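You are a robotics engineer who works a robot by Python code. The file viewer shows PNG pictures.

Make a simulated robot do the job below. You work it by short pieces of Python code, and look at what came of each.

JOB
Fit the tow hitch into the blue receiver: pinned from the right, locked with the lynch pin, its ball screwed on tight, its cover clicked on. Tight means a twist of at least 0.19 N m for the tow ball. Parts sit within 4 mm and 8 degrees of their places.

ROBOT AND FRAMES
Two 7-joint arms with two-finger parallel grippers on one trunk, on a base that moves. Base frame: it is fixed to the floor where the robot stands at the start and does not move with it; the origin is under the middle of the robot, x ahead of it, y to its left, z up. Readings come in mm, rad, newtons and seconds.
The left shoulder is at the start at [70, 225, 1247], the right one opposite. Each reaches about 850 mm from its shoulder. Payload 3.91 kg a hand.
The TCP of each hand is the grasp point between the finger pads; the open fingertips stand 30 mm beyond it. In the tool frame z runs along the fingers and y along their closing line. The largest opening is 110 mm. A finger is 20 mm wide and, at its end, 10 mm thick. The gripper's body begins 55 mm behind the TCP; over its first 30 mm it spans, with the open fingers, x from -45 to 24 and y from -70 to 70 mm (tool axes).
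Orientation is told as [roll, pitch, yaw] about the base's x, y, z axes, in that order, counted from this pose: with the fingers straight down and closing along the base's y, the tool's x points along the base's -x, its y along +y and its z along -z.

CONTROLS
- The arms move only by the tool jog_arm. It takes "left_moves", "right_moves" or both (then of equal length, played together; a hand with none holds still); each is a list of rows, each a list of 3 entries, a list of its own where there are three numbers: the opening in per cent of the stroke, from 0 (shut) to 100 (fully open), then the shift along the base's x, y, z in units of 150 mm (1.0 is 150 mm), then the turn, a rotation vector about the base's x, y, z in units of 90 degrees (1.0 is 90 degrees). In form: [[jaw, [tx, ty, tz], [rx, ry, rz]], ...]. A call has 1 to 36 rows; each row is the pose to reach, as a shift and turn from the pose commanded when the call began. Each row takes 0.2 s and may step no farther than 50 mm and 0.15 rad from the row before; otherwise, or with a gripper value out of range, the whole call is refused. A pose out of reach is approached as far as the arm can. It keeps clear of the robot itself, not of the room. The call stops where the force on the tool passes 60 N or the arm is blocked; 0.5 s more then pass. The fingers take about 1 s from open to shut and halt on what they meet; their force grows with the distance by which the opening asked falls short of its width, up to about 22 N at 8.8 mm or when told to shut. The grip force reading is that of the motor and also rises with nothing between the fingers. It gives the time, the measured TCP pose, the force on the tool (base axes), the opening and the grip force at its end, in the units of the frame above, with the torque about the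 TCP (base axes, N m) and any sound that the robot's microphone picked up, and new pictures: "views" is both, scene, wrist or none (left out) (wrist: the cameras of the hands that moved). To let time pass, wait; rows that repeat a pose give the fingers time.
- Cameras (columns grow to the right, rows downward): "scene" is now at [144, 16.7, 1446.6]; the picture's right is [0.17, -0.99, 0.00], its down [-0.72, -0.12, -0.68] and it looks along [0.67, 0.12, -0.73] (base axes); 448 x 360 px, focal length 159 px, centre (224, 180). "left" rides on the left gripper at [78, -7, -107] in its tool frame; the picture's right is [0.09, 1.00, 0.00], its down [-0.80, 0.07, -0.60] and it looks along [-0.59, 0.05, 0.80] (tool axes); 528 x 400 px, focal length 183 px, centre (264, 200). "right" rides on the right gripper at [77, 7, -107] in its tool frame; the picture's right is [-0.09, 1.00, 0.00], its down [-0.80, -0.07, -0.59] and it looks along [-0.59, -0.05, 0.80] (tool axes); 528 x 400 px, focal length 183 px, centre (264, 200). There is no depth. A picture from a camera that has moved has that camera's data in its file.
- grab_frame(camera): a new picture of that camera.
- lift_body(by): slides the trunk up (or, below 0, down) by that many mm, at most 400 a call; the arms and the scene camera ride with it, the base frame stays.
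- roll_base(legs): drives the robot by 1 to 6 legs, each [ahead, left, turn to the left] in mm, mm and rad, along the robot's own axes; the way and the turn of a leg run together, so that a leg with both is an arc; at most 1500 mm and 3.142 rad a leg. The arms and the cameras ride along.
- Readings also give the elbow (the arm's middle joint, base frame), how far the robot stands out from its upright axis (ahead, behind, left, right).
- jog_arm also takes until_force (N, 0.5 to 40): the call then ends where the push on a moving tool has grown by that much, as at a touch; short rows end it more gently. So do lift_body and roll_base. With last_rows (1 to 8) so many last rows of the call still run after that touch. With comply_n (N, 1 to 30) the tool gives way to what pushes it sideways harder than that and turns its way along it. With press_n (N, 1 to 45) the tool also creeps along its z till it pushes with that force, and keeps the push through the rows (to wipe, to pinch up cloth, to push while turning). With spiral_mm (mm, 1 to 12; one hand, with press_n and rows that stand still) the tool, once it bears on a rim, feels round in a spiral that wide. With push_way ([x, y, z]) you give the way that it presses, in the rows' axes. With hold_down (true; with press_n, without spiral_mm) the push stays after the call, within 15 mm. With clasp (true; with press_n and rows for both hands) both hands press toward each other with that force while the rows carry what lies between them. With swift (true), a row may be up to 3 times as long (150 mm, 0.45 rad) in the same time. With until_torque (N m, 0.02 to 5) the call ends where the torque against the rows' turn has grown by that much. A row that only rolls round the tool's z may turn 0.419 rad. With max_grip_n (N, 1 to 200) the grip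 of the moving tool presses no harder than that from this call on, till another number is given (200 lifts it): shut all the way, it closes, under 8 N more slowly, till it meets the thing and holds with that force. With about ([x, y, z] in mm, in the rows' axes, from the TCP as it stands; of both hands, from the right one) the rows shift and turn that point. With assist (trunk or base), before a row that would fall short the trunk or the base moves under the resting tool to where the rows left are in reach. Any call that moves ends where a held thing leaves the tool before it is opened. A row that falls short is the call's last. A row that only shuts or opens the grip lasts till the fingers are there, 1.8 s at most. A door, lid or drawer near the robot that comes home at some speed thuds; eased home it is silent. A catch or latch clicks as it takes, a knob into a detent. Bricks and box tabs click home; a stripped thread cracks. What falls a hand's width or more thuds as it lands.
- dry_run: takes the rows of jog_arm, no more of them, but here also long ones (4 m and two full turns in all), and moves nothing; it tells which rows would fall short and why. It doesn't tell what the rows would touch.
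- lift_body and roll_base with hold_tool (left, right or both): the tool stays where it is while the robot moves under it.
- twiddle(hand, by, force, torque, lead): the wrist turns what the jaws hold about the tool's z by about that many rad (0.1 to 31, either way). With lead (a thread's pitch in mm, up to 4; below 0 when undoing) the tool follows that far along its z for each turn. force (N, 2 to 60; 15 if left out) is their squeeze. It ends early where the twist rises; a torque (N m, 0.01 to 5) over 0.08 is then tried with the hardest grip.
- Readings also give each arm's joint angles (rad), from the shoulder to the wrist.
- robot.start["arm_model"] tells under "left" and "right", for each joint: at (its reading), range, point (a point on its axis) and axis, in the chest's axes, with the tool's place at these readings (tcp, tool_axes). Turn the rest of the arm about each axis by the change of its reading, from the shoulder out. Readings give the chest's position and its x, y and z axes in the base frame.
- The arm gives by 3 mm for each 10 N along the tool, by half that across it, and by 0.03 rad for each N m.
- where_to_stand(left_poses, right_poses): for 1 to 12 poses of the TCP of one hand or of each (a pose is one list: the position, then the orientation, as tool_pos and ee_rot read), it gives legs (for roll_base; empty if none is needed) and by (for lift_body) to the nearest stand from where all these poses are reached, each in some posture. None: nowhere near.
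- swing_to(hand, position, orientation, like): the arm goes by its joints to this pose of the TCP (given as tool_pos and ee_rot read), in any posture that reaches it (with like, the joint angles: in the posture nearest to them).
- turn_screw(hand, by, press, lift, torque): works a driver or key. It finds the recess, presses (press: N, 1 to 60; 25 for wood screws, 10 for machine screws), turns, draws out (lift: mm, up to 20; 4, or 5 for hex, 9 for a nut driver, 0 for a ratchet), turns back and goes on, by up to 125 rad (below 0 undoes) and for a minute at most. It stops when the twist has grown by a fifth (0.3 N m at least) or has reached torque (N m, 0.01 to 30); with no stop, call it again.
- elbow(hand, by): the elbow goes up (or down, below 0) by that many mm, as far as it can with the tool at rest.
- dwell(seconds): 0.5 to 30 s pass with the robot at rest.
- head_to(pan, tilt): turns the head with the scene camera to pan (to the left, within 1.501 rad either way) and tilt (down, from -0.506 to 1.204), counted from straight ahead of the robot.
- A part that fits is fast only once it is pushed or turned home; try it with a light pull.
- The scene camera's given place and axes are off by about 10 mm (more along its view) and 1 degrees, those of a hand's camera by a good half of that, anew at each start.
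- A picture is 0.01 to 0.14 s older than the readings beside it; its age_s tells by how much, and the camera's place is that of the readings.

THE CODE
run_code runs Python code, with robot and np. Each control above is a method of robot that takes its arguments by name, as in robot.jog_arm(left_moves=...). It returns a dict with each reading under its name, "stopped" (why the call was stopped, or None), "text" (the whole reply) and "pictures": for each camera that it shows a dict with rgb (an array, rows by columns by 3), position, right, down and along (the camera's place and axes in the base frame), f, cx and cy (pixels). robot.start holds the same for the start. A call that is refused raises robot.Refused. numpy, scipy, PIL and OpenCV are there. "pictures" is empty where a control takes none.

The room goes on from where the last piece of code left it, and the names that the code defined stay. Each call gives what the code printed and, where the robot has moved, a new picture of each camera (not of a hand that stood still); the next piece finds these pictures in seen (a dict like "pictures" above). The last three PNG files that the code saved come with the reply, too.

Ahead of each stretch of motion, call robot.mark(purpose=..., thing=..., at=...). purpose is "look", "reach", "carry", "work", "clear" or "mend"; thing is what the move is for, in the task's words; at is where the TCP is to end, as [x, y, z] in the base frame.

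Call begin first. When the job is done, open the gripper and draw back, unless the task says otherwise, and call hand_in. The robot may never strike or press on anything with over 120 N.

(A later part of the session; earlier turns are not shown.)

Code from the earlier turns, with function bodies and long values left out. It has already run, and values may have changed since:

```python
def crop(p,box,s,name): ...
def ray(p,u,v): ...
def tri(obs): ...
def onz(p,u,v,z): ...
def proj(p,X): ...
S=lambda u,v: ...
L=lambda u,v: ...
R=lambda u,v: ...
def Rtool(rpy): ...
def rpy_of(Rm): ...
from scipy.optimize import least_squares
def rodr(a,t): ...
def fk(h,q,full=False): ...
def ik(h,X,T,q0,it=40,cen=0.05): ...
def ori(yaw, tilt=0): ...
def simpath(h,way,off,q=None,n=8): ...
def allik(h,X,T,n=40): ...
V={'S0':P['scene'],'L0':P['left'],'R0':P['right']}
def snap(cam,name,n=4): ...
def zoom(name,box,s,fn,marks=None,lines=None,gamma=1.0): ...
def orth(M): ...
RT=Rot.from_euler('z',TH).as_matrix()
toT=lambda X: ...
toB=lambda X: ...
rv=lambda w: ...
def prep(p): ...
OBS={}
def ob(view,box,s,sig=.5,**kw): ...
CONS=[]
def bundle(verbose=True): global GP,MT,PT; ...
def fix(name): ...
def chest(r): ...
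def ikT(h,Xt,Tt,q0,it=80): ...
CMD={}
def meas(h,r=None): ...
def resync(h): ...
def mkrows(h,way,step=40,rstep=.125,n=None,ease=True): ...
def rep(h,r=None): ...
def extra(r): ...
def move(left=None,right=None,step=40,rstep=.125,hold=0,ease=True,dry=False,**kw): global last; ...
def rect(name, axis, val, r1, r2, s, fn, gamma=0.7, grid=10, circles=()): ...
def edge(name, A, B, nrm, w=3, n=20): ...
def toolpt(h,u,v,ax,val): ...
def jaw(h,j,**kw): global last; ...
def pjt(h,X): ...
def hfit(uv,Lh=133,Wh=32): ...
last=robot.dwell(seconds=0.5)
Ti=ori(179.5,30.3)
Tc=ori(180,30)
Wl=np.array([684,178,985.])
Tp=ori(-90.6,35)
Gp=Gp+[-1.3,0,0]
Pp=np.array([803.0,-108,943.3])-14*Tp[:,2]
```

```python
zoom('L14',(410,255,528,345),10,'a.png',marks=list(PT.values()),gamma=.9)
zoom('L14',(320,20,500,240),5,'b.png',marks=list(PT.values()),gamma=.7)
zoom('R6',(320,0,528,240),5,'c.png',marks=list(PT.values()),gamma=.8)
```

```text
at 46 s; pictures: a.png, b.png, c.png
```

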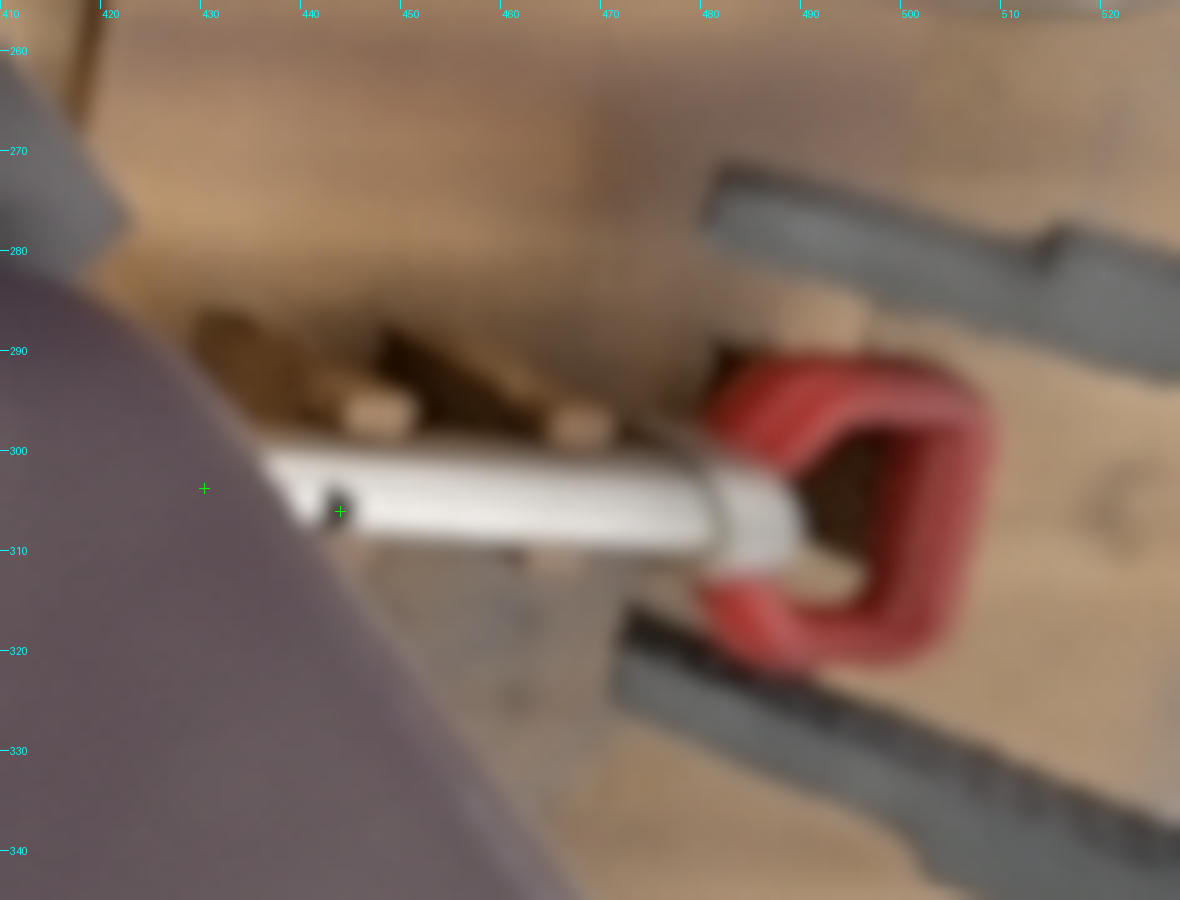

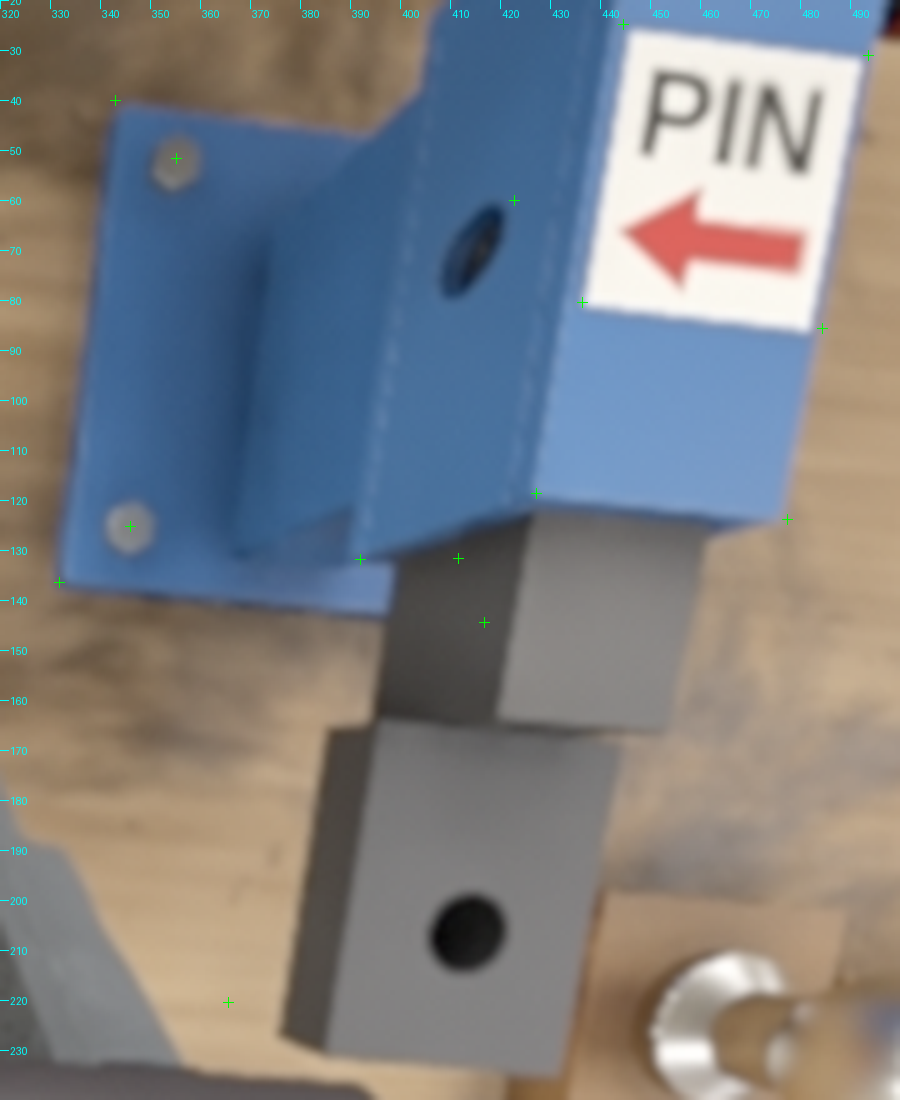

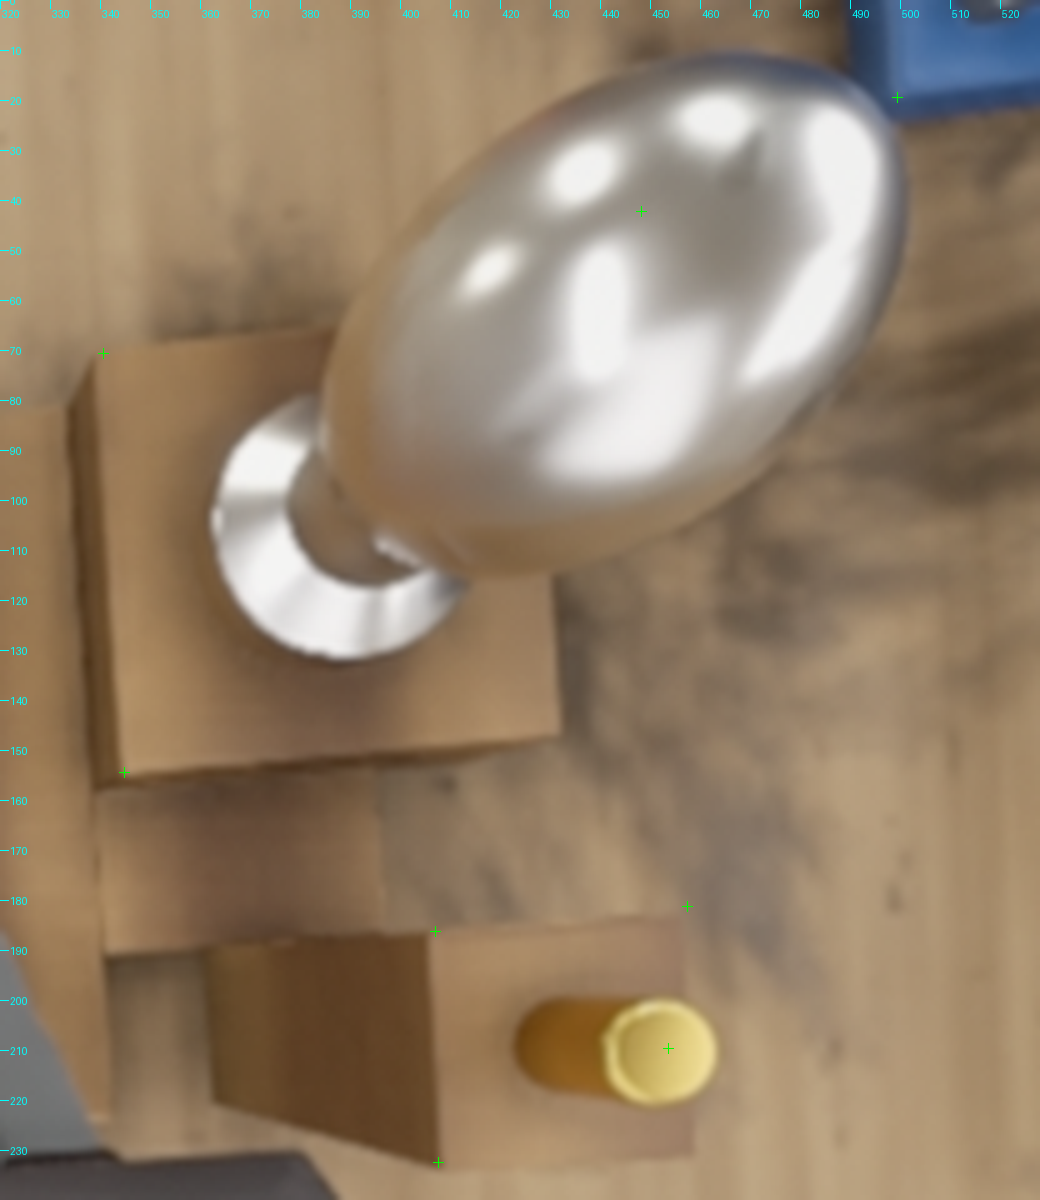

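```python
ob('L14',(410,255),10,.35,pinhole=(339,509))
ob('L14',(320,20),5,.35,s_fl=(178,161),s_nl=(131,527),b_fl=(117,104),b_nl=(60,585),r_tfl=(536,497),r_tfr=(780,521),lab_bl=(627,29),lab_br=(863,60),lab_fl=(584,306),lab_fr=(813,333),h2=(468,933),h2_l=(326,1054),h2_r=(561,1076),h2_srl=(495,720),h2_srr=(668,735),rhole_l=(473,252))
ob('R6',(320,0),5,.35,lynch=(662,1052),blk_nl=(98,355),blk_nr=(123,777),blk_fr=(561,735),post_nl=(428,934),post_nr=(440,1169),post_fl=(682,913),post_fr=(695,1154))
OBS[('R6','pinhole')]=(*proj(V['R6'],toB([542,-79.4,888.5])),.35)
ob('R8',(170,0),5,.35,s_nr=(314,607),s_fr=(692,569),b_nr=(263,685),lab_fr=(212,124),lab_br=(516,86),r_tfr=(5,179),r_tbr=(789,74))
ob('R8',(0,0),1,.6,h2=(97,44.5))
CONS.append(lambda D:np.array([D[k][2]-D['r_tfl'][2]-.2 for k in ['lab_fl','lab_fr','lab_bl','lab_br']]+[D[k][2]-D['post_nl'][2] for k in ['post_nr','post_fl','post_fr']]+[D[k][2]-D['blk_nl'][2] for k in ['blk_nr','blk_fr']])/.3)
bundle(False)
for k in ['lynch','pinhole','r_tfl','r_tfr','r_tbr','lab_fr','lab_fl','lab_bl','lab_br','s_nl','s_nr','s_fl','s_fr','post_nl','post_fl','post_nr','post_fr','blk_nl','blk_nr','blk_fr','h2','rhole_l']:print(k,toT(PT[k]).round(1))
print(MT['right'][0],MT['left'][0])
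for n in ['R6','R7','R8']:print(n,toT(V[n]['X']),toT(V[n]['position']))
zp=toT(PT['pinhole'])[2]-5.7+V['R8']['position'][2]-V['R6']['position'][2];print('pin axis z',zp)
rect('R8','v',2.1,(780,830),(970,915),14,'a.png',grid=5)
rect('R8','z',zp,(10,-130),(830,780),9,'b.png',grid=5)
```

```text
lynch [ 652.2 -184.2  931.2]
pinhole [543.3 -82.4 894.7]
r_tfl [754.6  46.4 965.6]
r_tfr [754.5   2.5 965. ]
r_tbr [860.1   1.  965.8]
lab_fr [783.8   4.7 966.1]
lab_fl [784.4  43.7 965.8]
lab_bl [825.5  43.3 965.5]
lab_br [824.7   4.4 965.8]
s_nl [775.   69.6 870.3]
s_nr [774.  -20.6 870.3]
s_fl [865.2  68.4 870.3]
s_fr [863.8 -21.3 870.3]
post_nl [ 637.9 -169.5  917.9]
post_fl [ 667.3 -169.4  918.2]
post_nr [ 637.5 -198.9  917.7]
post_fr [ 667.4 -199.2  917.9]
blk_nl [619.5 -69.1 877. ]
blk_nr [ 618.2 -139.2  876.9]
blk_fr [ 688.9 -139.1  877. ]
h2 [680.1  24.8 941.9]
rhole_l [804.2  46.3 944.4]
[  82.36   11.18 -109.13] [  75.3    -4.5  -108.88]
R6 [ 543.86 -172.48  899.97] [ 556.32 -167.31 1036.49]
R7 [ 541.96 -171.39  899.91] [ 553.84 -167.03 1036.5 ]
R8 [ 802.65 -116.62  953.54] [ 814.4  -112.39 1090.03]
pin axis z 942.5558097139776
at 46 s; pictures: a.png, b.png
```

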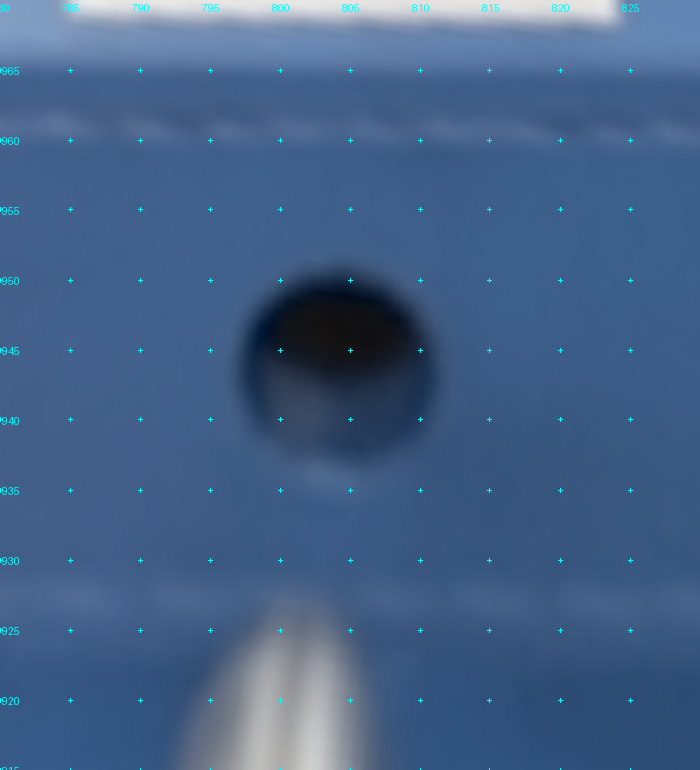

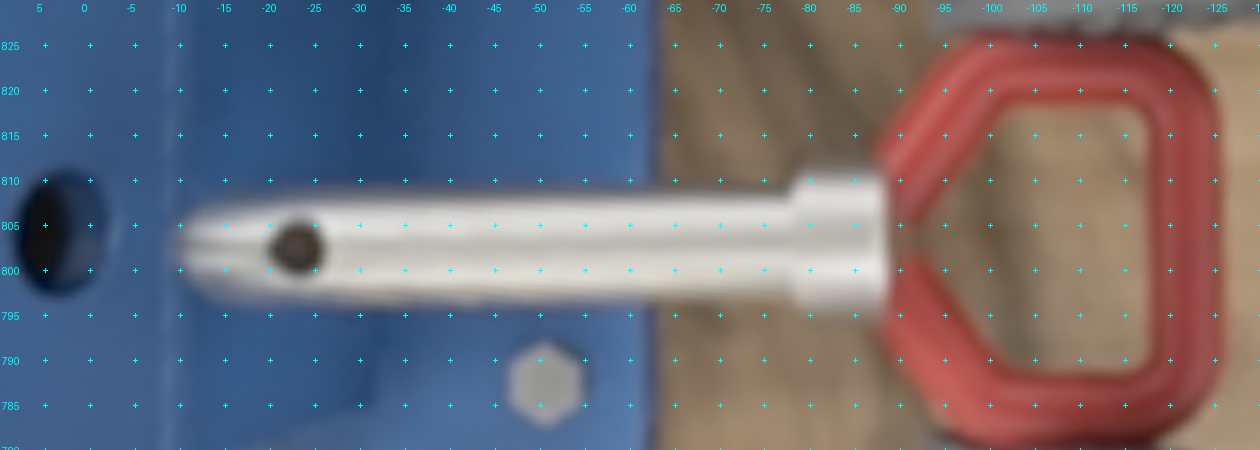

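```python
Tp2=ori(-91.3,35);X0=CMD['right'][0].copy()
move(right=[(X0+[0.3,6,1.1],Tp2,0),(X0+[1.0,83.5,1.1],Tp2,0)],step=4.5,until_force=10)
snap('right','R9');fix('R9');snap('left','L16');fix('L16')
rect('R9','z',943.5,(80,-55),(835,775),9,'a.png',grid=5)
zoom('L16',(360,20,528,130),7,'b.png',gamma=.8)
```

```text
right t 48.5 pos [806.3 -78.6 955.6] cmd [803.9 -32.5 955.9] dR [-0.001, 0.001, -0.004] F [-0.2  1.1 -1.1] M [ 0.02 -0.03 -0.1 ] gap 45.5 grip 21.7 q [ 1.65  0.6  -1.95  1.25 -0.81  0.61 -2.27]
stopped: stopped in row 11 (right hand): the force on the tool changed by as much as was asked; the commanded pose now lies on the row's line, as far along as the tool got
   > right joints allow a turn about the tool's z of: [5.76, -1.222]
   > stopped in row 11 (right hand): the force on the tool changed by as much as was asked; the commanded pose now lies on the row's line, as far along as the tool got
at 49 s; pictures: scene, right, a.png, b.png
```

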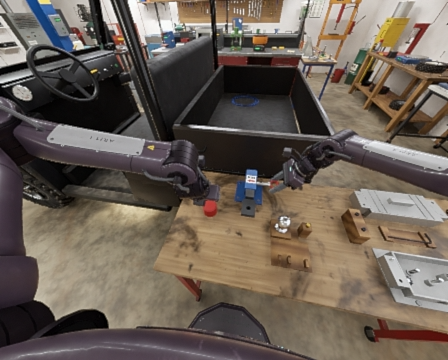

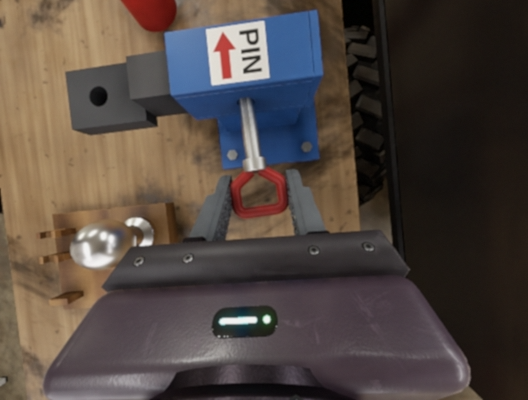

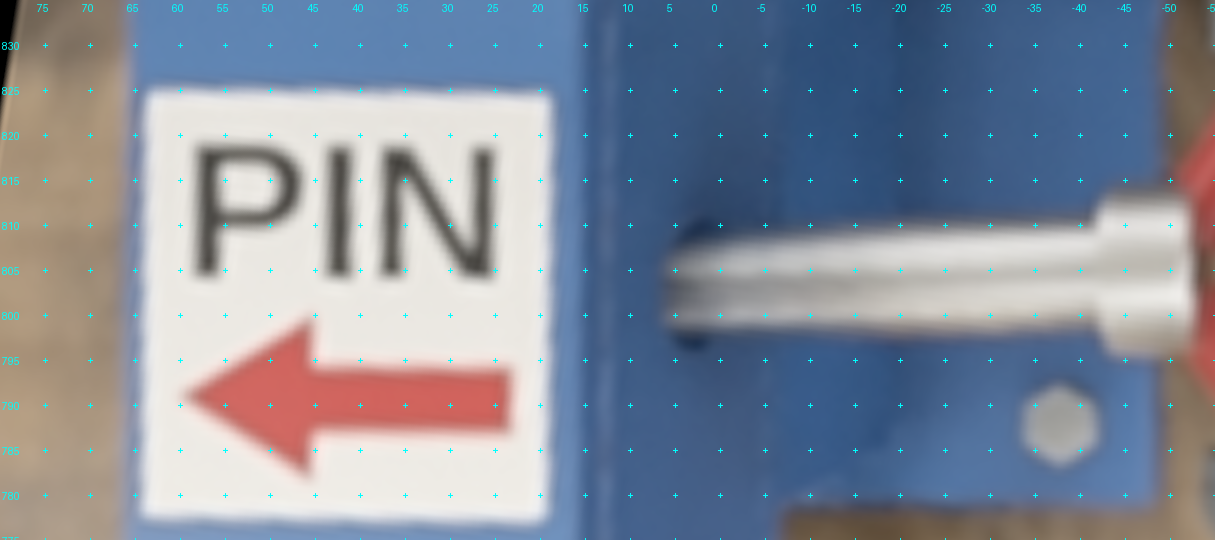

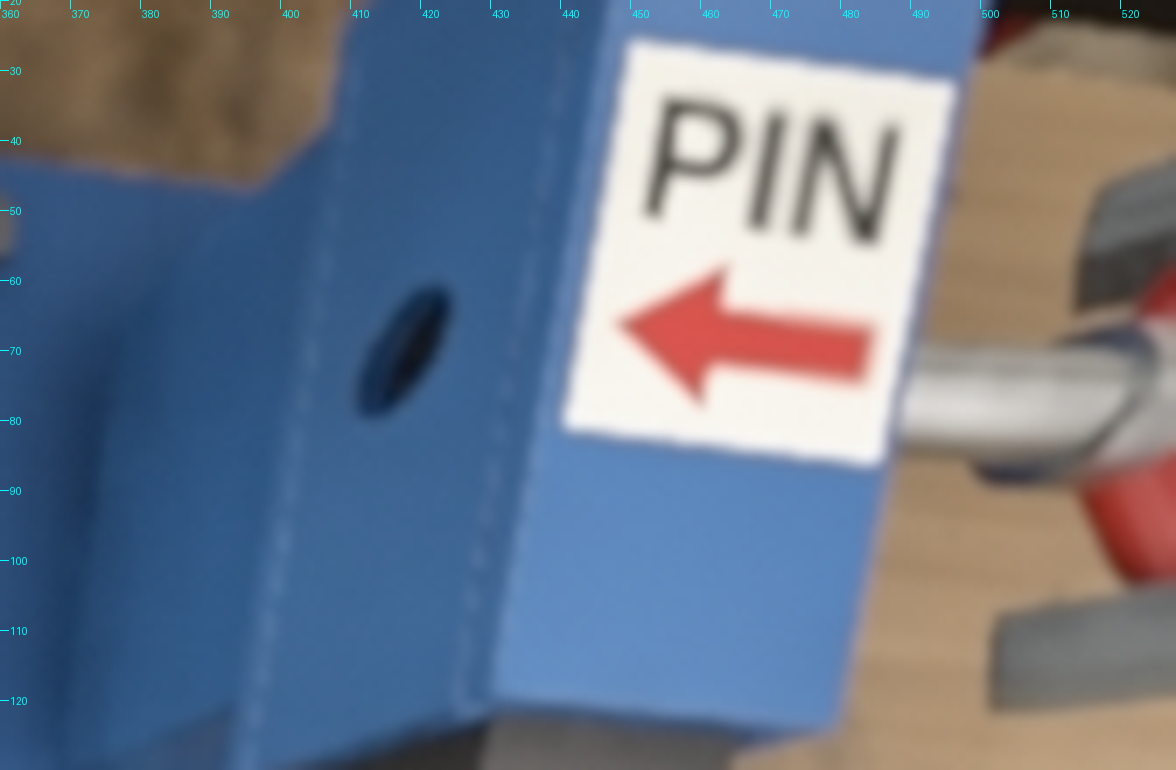

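```python
ob('L16',(360,20),7,.35,lab_bl=(629,37),lab_br=(958,84),lab_fl=(563,429),lab_fr=(883,467),r_tfl=(493,696),r_tfr=(838,727))
for k,(x,y) in dict(lab_bl=(146,90),lab_br=(553,95),lab_fl=(139,519),lab_fr=(548,521)).items():
    OBS[('R9',k)]=(*proj(V['R9'],toB([835-y/9,80-x/9,943.5])),.35)
uvR=[proj(V['R9'],toB([u,v,943.5])) for u,v in [(803.65,-5),(804.6,-47)]]
def register(name):
    p=V[name];prep(p);mm,M=MT[p.get('hand','scene')]
    ks=[k for v,k in OBS if v==name and k in PT];X=np.array([PT[k] for k in ks]);o=np.array([OBS[(name,k)] for k in ks])
    def st(d):
        T=rv(d[3:]/1000)@p['T'];C=T@M;p.update(position=p['X']+d[:3]+T@mm,right=C[:,0],down=C[:,1],along=C[:,2]);p['Xf']=toT(p['X']+d[:3]);p['Tf']=RT.T@T
    def f(d):
        st(d);return np.r_[((proj(p,X)-o[:,:2])/o[:,2:]).ravel(),d/[.8,.8,.8,2,2,2]]
    s=least_squares(f,np.zeros(6));st(s.x);print(name,'reg',s.x,'rms',np.sqrt((s.fun[:-6]**2).mean()).round(2),p['Xf'])
register('L16');register('R9')
for v in [-10,-20,-30]:
    for n,nr in [('R9',[1,0,0])]:
        print(v,[804+k*6+edge(n,[804+k*6,v-4,943.5],[804+k*6,v+4,943.5],nr) for k in (-1,1)])
for col,(a,b) in [(496,(345,447)),(508,(347,466))]:
    rr=[ray(V['L16'],col,20+y/7) for y in (a,b)];o=toT(rr[0][0]);d=toT(rr[0][1]+rr[1][1]);print(o+d*(804.2-o[0])/d[0])
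rect('L16','u',804.2,(5,-65),(965,920),14,'a.png',grid=5);rect('R9','v',2.1,(780,830),(970,915),14,'b.png',grid=5)
print(last['text'])
```

```text
L16 reg [-0.48 -0.74  0.39 -0.86  1.   -0.09] rms 0.63 [683.72 181.18 985.08]
R9 reg [ 1.2  -0.55  0.8   0.32  0.13 -1.44] rms 0.88 [806.93 -78.8  955.85]
-10 [np.float64(800.1), np.float64(809.2)]
-20 [np.float64(800.3), np.float64(809.8)]
-30 [np.float64(800.4), np.float64(810.25)]
[804.2  -25.81 946.91]
[804.2 -38.  946.6]
time: 48.5
left_tool_pos: [620.5, 338.6, 983.7]
left_ee_rot: [-0.003, 0.52, -2.904]
left_contact_force: [0.9, 0.3, -0.8]
left_wrist_torque: [-0.02, 0.01, -0.02]
left_finger_gap: 71.3
left_grasp_force: 0.0
left_joint angles: [1.92, 0.705, -2.049, 2.138, -1.119, -0.422, -0.213]
left_elbow: [375.5, 547.6, 1318.5]
right_tool_pos: [802.0, 114.6, 955.6]
right_ee_rot: [-0.001, 0.61, -1.359]
right_contact_force: [-0.5, 1.0, -1.1]
right_wrist_torque: [0.03, -0.02, -0.1]
right_finger_gap: 45.5
right_grasp_force: 21.7
right_joint angles: [1.649, 0.604, -1.95, 1.246, -0.808, 0.607, -2.271]
right_elbow: [595.0, -209.4, 1260.8]
right joints allow a turn about the tool's z of: [5.76, -1.222]
trunk travel left (down, up): [-742.0, 198.0]
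robot x, y, heading: [182.0, 83.0, 0.247]
stands out: [662.0, 265.0, 482.0, 457.0]
chest position: [192.3, 83.6, 1246.5]
chest axes: [[0.9693, 0.2459, -0.0049], [-0.2459, 0.9693, -0.0006], [0.0047, 0.0018, 1.0]]
head pan, tilt: [0.171, 0.817]
stopped in row 11 (right hand): the force on the tool changed by as much as was asked; the commanded pose now lies on the row's line, as far along as the tool got
at 49 s; pictures: a.png, b.png
```

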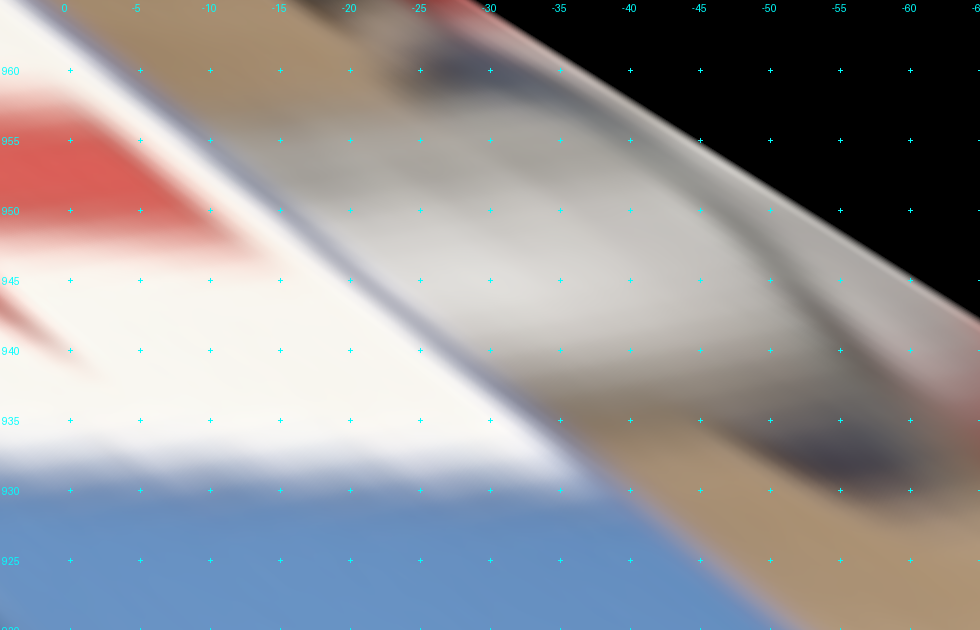

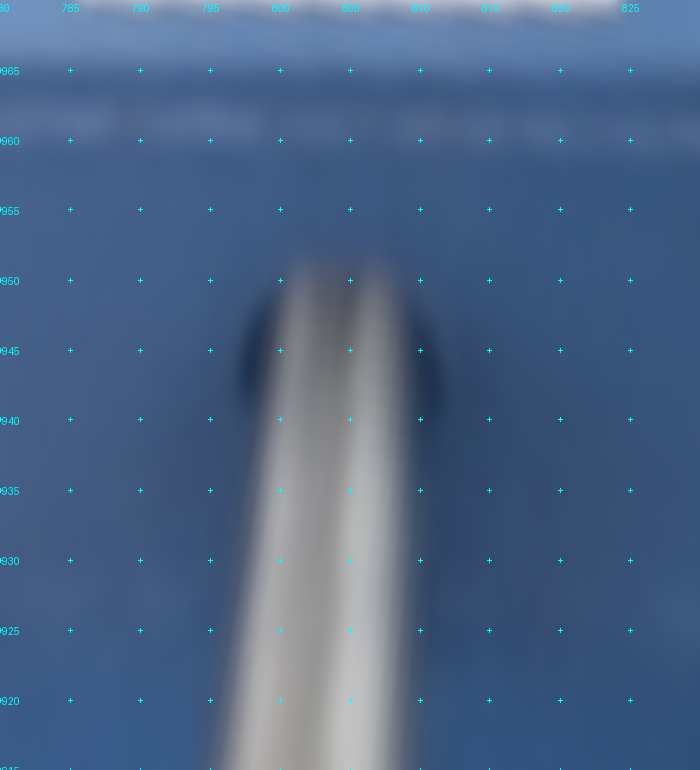

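```python
CMD['right']=[np.array([806.7,-78.8,955.9]),Tp2,0]
robot.mark(purpose="work",thing="hitch pin",at=toB([804,-33,954.7]).tolist())
move(right=[([803.4,-79,954.6],Tp2,0),([803.4,-74,954.6],Tp2,0),([803.8,-31.5,954.6],Tp2,0)],step=3,until_force=10)
snap('right','R10');fix('R10');snap('left','L17');fix('L17')
rect('R10','z',943.5,(80,-55),(835,775),9,'a.png',grid=5)
zoom('L17',(360,20,528,130),7,'b.png',gamma=.8)
```

```text
right t 52.5 pos [803.3 -34.1 952.7] cmd [803.8 -31.5 954.6] dR [0.0, 0.002, -0.01] F [ 2.  -0.1 -2.1] M [-0.03 -0.03 -0.14] gap 45.5 grip 21.9 q [ 1.63  0.53 -1.91  1.25 -0.8   0.55 -2.2 ]
stopped: None
   > right joints allow a turn about the tool's z of: [5.585, -1.222]
at 53 s; pictures: scene, right, a.png, b.png
```

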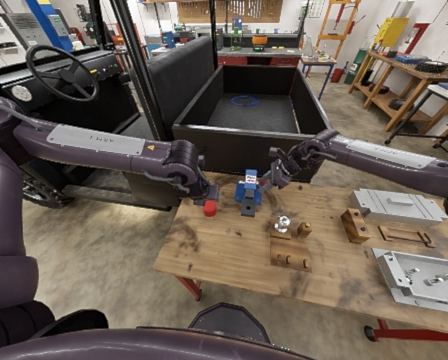

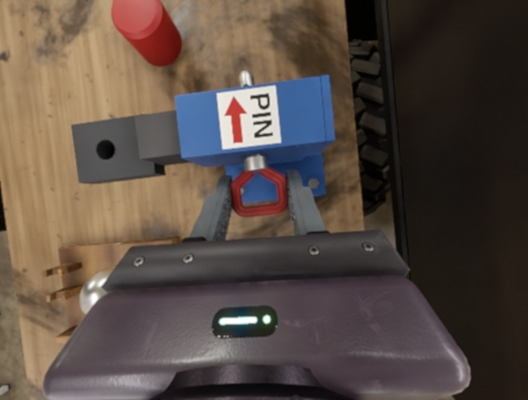

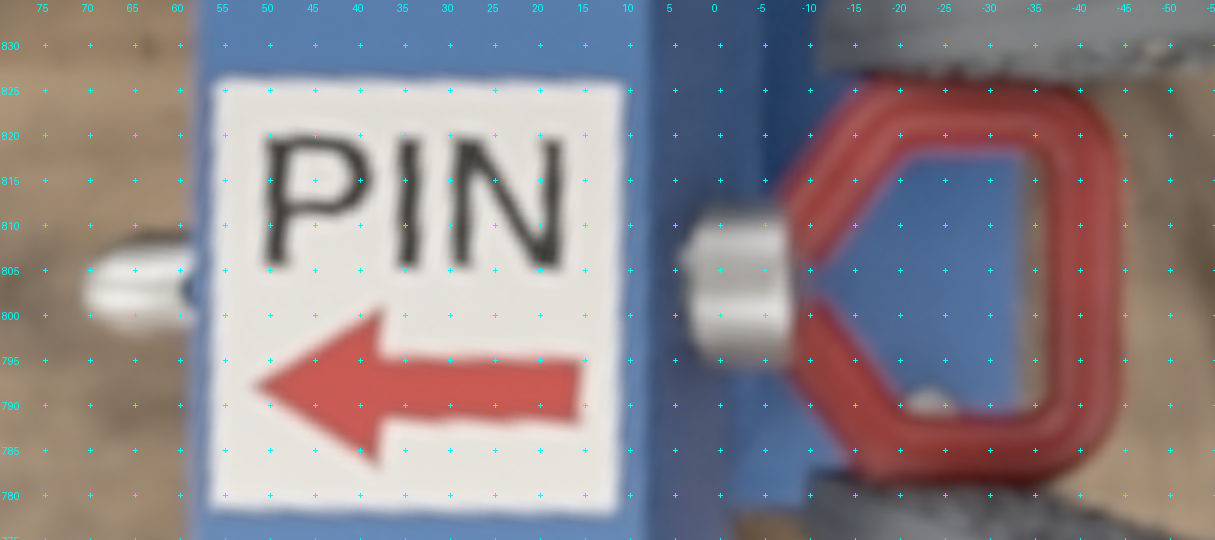

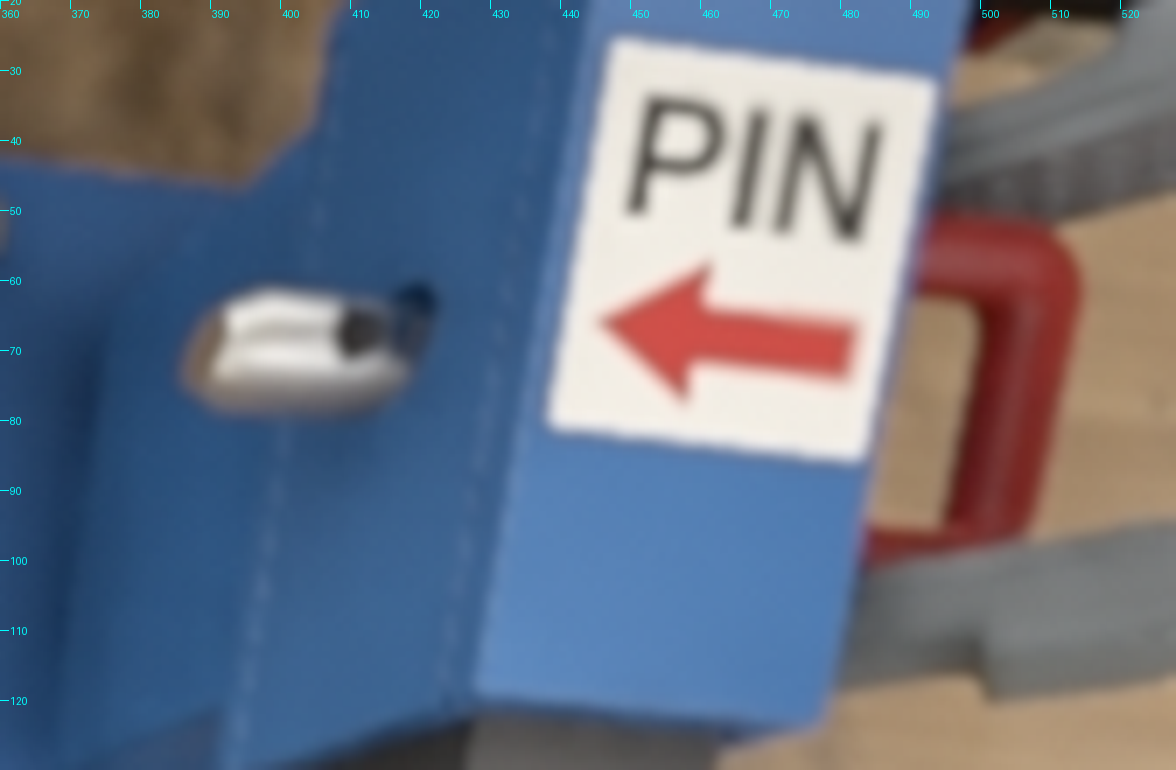

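```python
move(right=[([804.0,-27.5,954.8],Tp2,0)],step=1,until_force=7,ease=False)
snap('right','R10');fix('R10');snap('left','L17');fix('L17')
rect('R10','z',943.5,(80,-55),(835,775),9,'a.png',grid=5)
zoom('L17',(360,20,528,130),7,'b.png',gamma=.8)
```

```text
right t 53.9 pos [804.  -32.7 954.1] cmd [804.  -27.5 954.8] dR [-0.002, 0.004, -0.008] F [ 1.1 -5.8 -1.7] M [-0.09  0.01 -0.02] gap 45.5 grip 21.6 q [ 1.63  0.52 -1.91  1.25 -0.8   0.55 -2.19]
stopped: None
   > right joints allow a turn about the tool's z of: [5.585, -1.222]
at 54 s; pictures: scene, a.png, b.png
```

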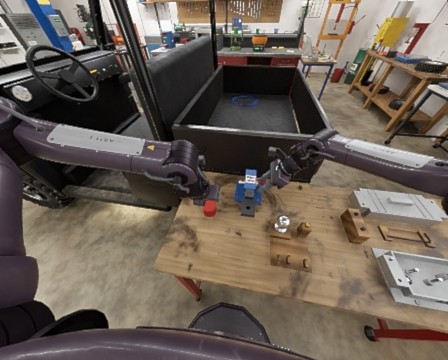

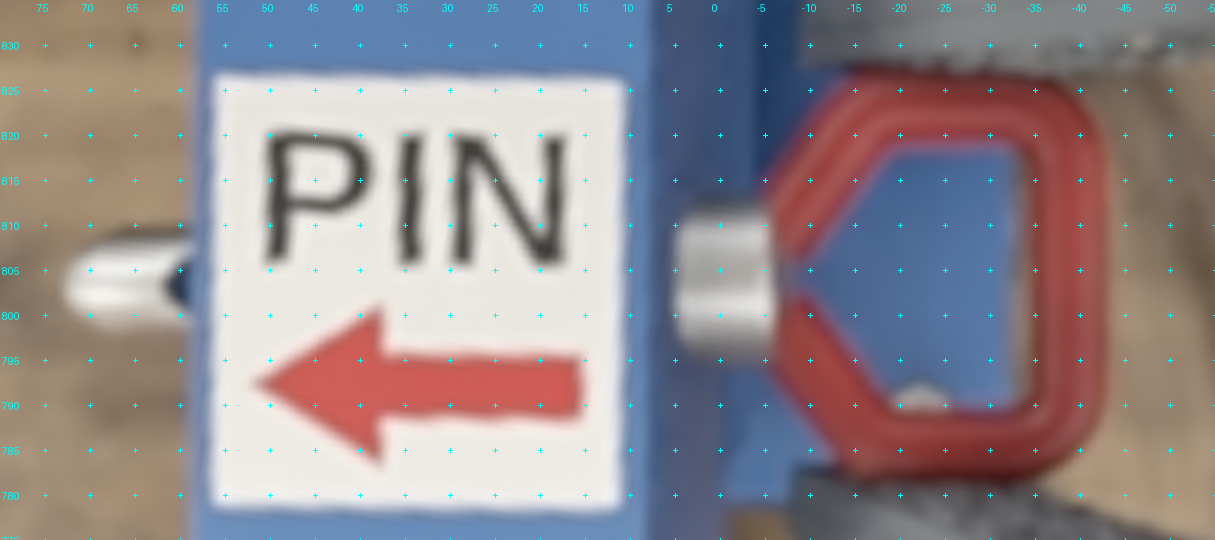

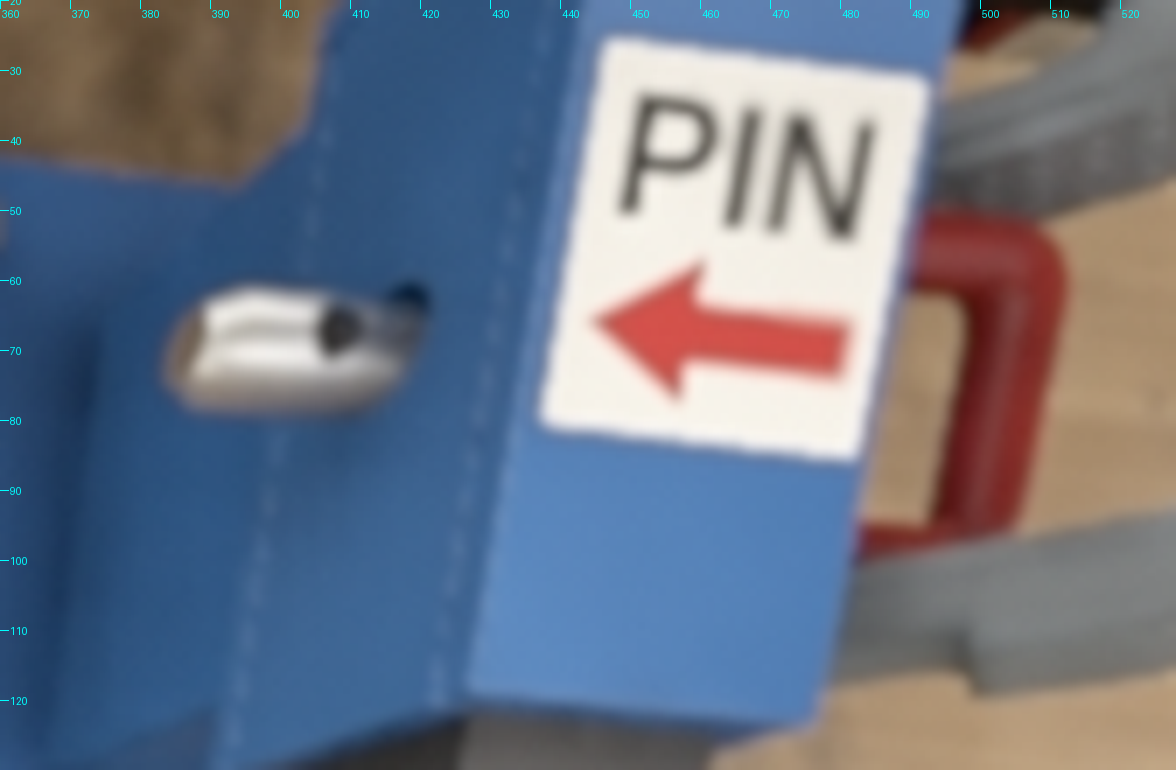

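```python
robot.mark(purpose="clear",thing="hitch pin",at=toB([795,-62,1000]).tolist())
move(right=[([804.0,-30.5,954.6],Tp2,54)],ease=False,hold=3)
Tl=ori(-90.5,0);Gl=np.array([652.2,-184.2+4.5,950.3])
robot.mark(purpose="reach",thing="lynch pin",at=toB(Gl).tolist())
CMD['right'][0]+=[0,-1,-0.7]
move(right=[([798,-62,1000],ori(-91,28),54),([720,-165,1012],ori(-90.5,8),32),(Gl+[0,0,35],Tl,27),(Gl,Tl,27)],step=30)
snap('right','R11');fix('R11');snap('left','L18');fix('L18');snap('scene','S7');fix('S7')
rect('R11','z',931.2,(-150,-215),(690,615),12,'a.png',grid=5)
zoom('L18',(360,20,528,130),7,'b.png',gamma=.8)
zoom('S7',(230,160,280,210),14,'c.png',gamma=.8)
```

```text
right t 55.4 pos [804.1 -35.5 954.3] cmd [804.  -30.5 954.6] dR [-0.002, -0.002, 0.001] F [ 0.1  0.7 -0.3] M [0.03 0.01 0.03] gap 59.8 grip 0.1 q [ 1.63  0.53 -1.92  1.25 -0.8   0.55 -2.21]
stopped: None
   > left_mean force: [0.11, 0.19, 0.11]
   > right_mean force: [0.15, -0.03, -0.08]
   > right joints allow a turn about the tool's z of: [5.585, -1.222]
right t 58.9 pos [ 649.7 -181.4  950.5] cmd [ 652.2 -179.7  950.3] dR [0.003, 0.006, -0.004] F [ 1.2  0.5 -0.3] M [-0.01  0.01 -0.01] gap 29.7 grip 0.0 q [ 1.95  0.81 -2.15  1.93 -1.2   0.14 -2.06]
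stopped: None
   > right joints allow a turn about the tool's z of: [5.061, -1.047]
at 59 s; pictures: scene, right, a.png, b.png, c.png
```

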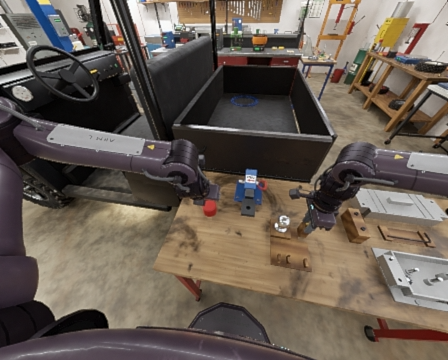

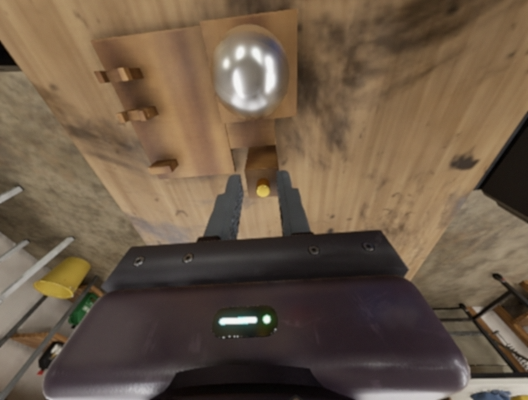

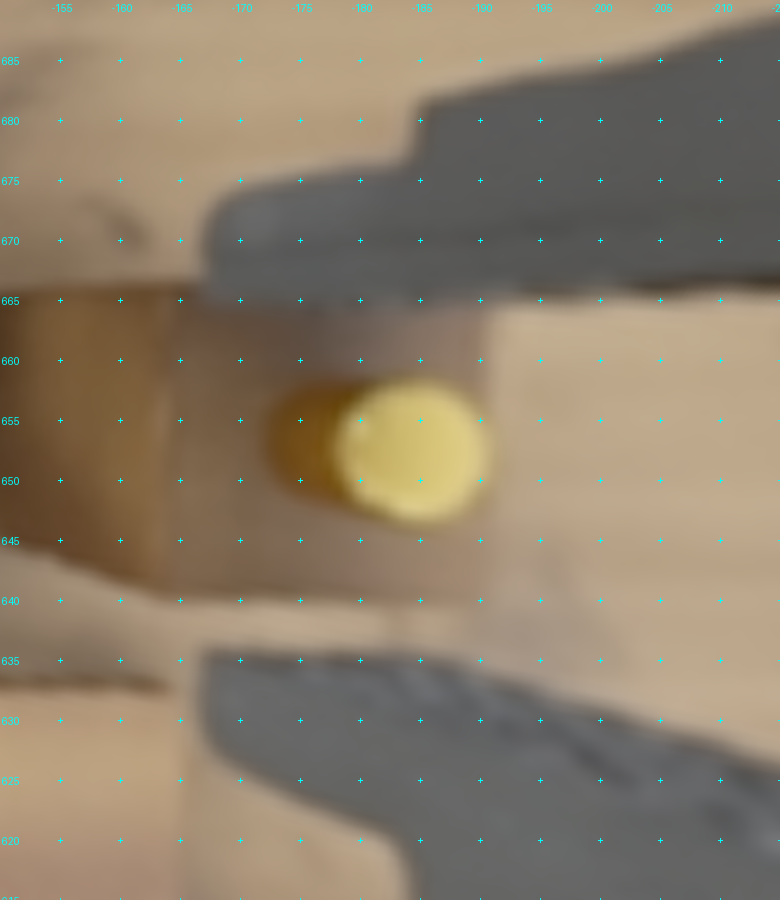

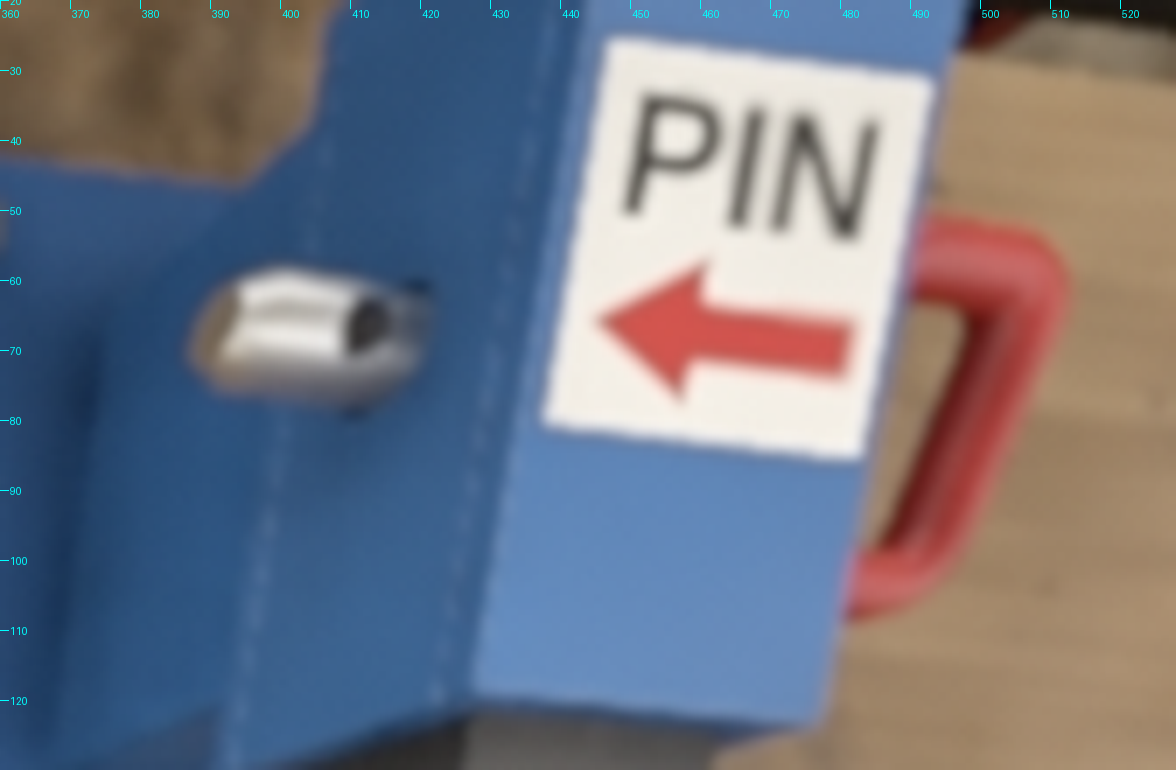

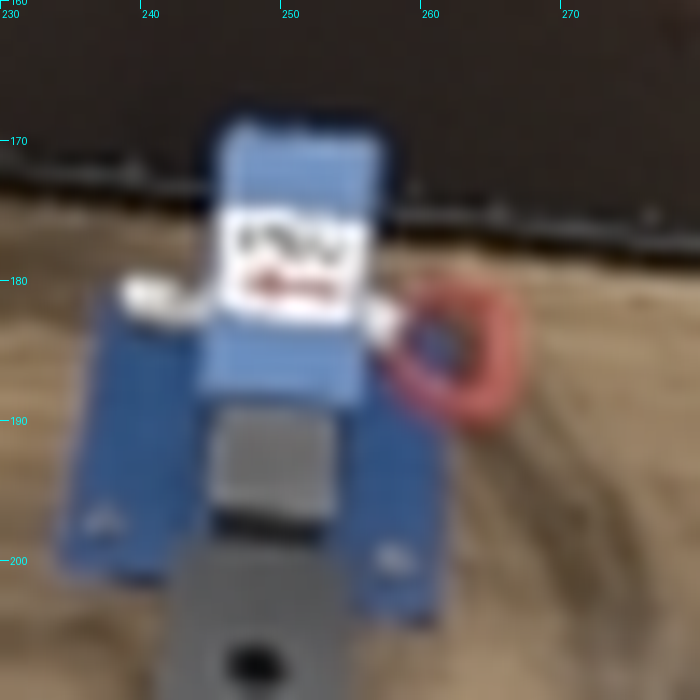

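```python
ob('L17',(360,20),7,.35,lab_bl=(602,36),lab_br=(931,78),lab_fl=(540,427),lab_fr=(858,462),r_tfl=(468,692),r_tfr=(814,723))
ob('L18',(360,20),7,.35,lab_bl=(607,35),lab_br=(936,78),lab_fl=(543,426),lab_fr=(862,461),r_tfl=(472,692),r_tfr=(820,724))
register('L17');register('L18')
rect('L17','v',-39.5,(835,775),(965,920),14,'a.png',grid=5);rect('L18','v',-39.5,(835,775),(965,920),14,'b.png',grid=5)
for z in [948.5,950.5]:
    print(toT(onz(V['L17'],360+341/7,20+331/7,z)),toT(onz(V['L18'],360+368/7,20+326/7,z)))
print(toT(V['R11']['X']))
```

```text
L17 reg [-0.19 -0.02  0.82 -0.97  0.14  0.08] rms 0.68 [683.8  178.54 985.61]
L18 reg [ 0.4  -0.03  0.29 -0.26  1.02  0.63] rms 0.55 [683.5  178.87 985.32]
[803.18  55.41 948.5 ] [803.99  52.51 948.5 ]
[801.9   56.91 950.5 ] [802.69  54.06 950.5 ]
[ 649.38 -181.23  950.83]
at 59 s; pictures: a.png, b.png
```

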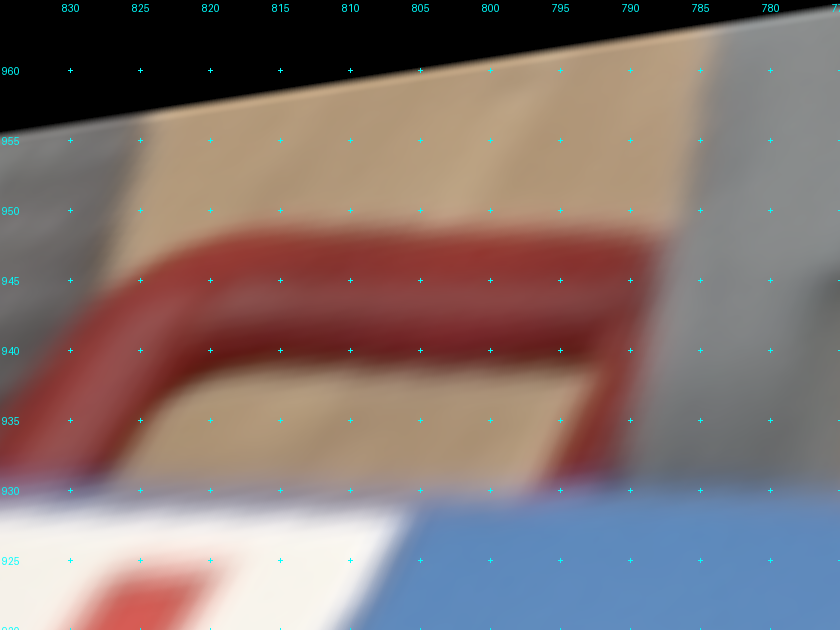

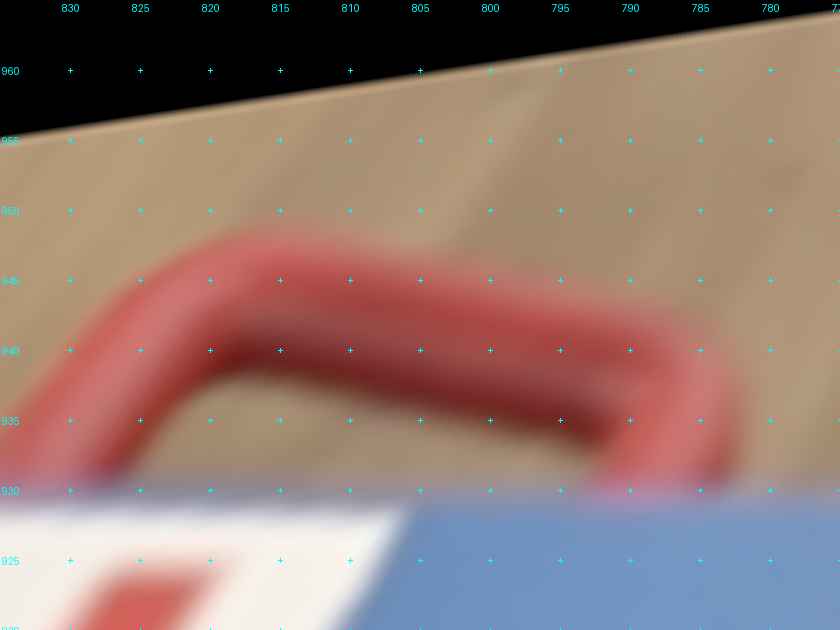

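```python
CMD['right'][0]=np.array([649.5,-181.3,950.6])
Gl=np.array([652.3,-179.9,950.0])
move(right=[(Gl,Tl,0)],ease=False,hold=4)
snap('right','R12');fix('R12')
assert 8<last['right_finger_gap']<14
robot.mark(purpose="carry",thing="lynch pin",at=toB([803,59,982]).tolist())
move(right=[(Gl+[0,0,62],Tl,0)],step=18)
snap('right','R13');fix('R13');snap('scene','S8');fix('S8');snap('left','L19');fix('L19')
zoom('R12',(215,130,305,230),9,'a.png',gamma=.8);zoom('R13',(215,130,305,230),9,'b.png',gamma=.8);zoom('S8',(280,195,350,250),14,'c.png',gamma=.8)
```

```text
right t 60.0 pos [ 652.9 -179.9  950.3] cmd [ 652.3 -179.9  950. ] dR [0.005, -0.001, -0.002] F [-0.5  0.1  1.6] M [-0.01  0.01  0.01] gap 10.7 grip 22.3 q [ 1.94  0.81 -2.15  1.92 -1.2   0.14 -2.06]
stopped: None
   > left_mean force: [-0.17, 0.36, 0.19]
   > right_mean force: [-0.27, -0.13, 0.41]
   > right joints allow a turn about the tool's z of: [5.061, -1.047]
right t 61.5 pos [ 653.2 -181.9 1012.4] cmd [ 652.3 -179.9 1012. ] dR [0.004, -0.001, 0.0] F [-0.6  0.2  0.2] M [-0.01 -0.03  0.  ] gap 10.7 grip 22.1 q [ 2.08  0.83 -2.1   1.95 -1.31  0.25 -2.06]
stopped: None
   > right joints allow a turn about the tool's z of: [5.061, -1.047]
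at 61 s; pictures: scene, right, a.png, b.png, c.png
```

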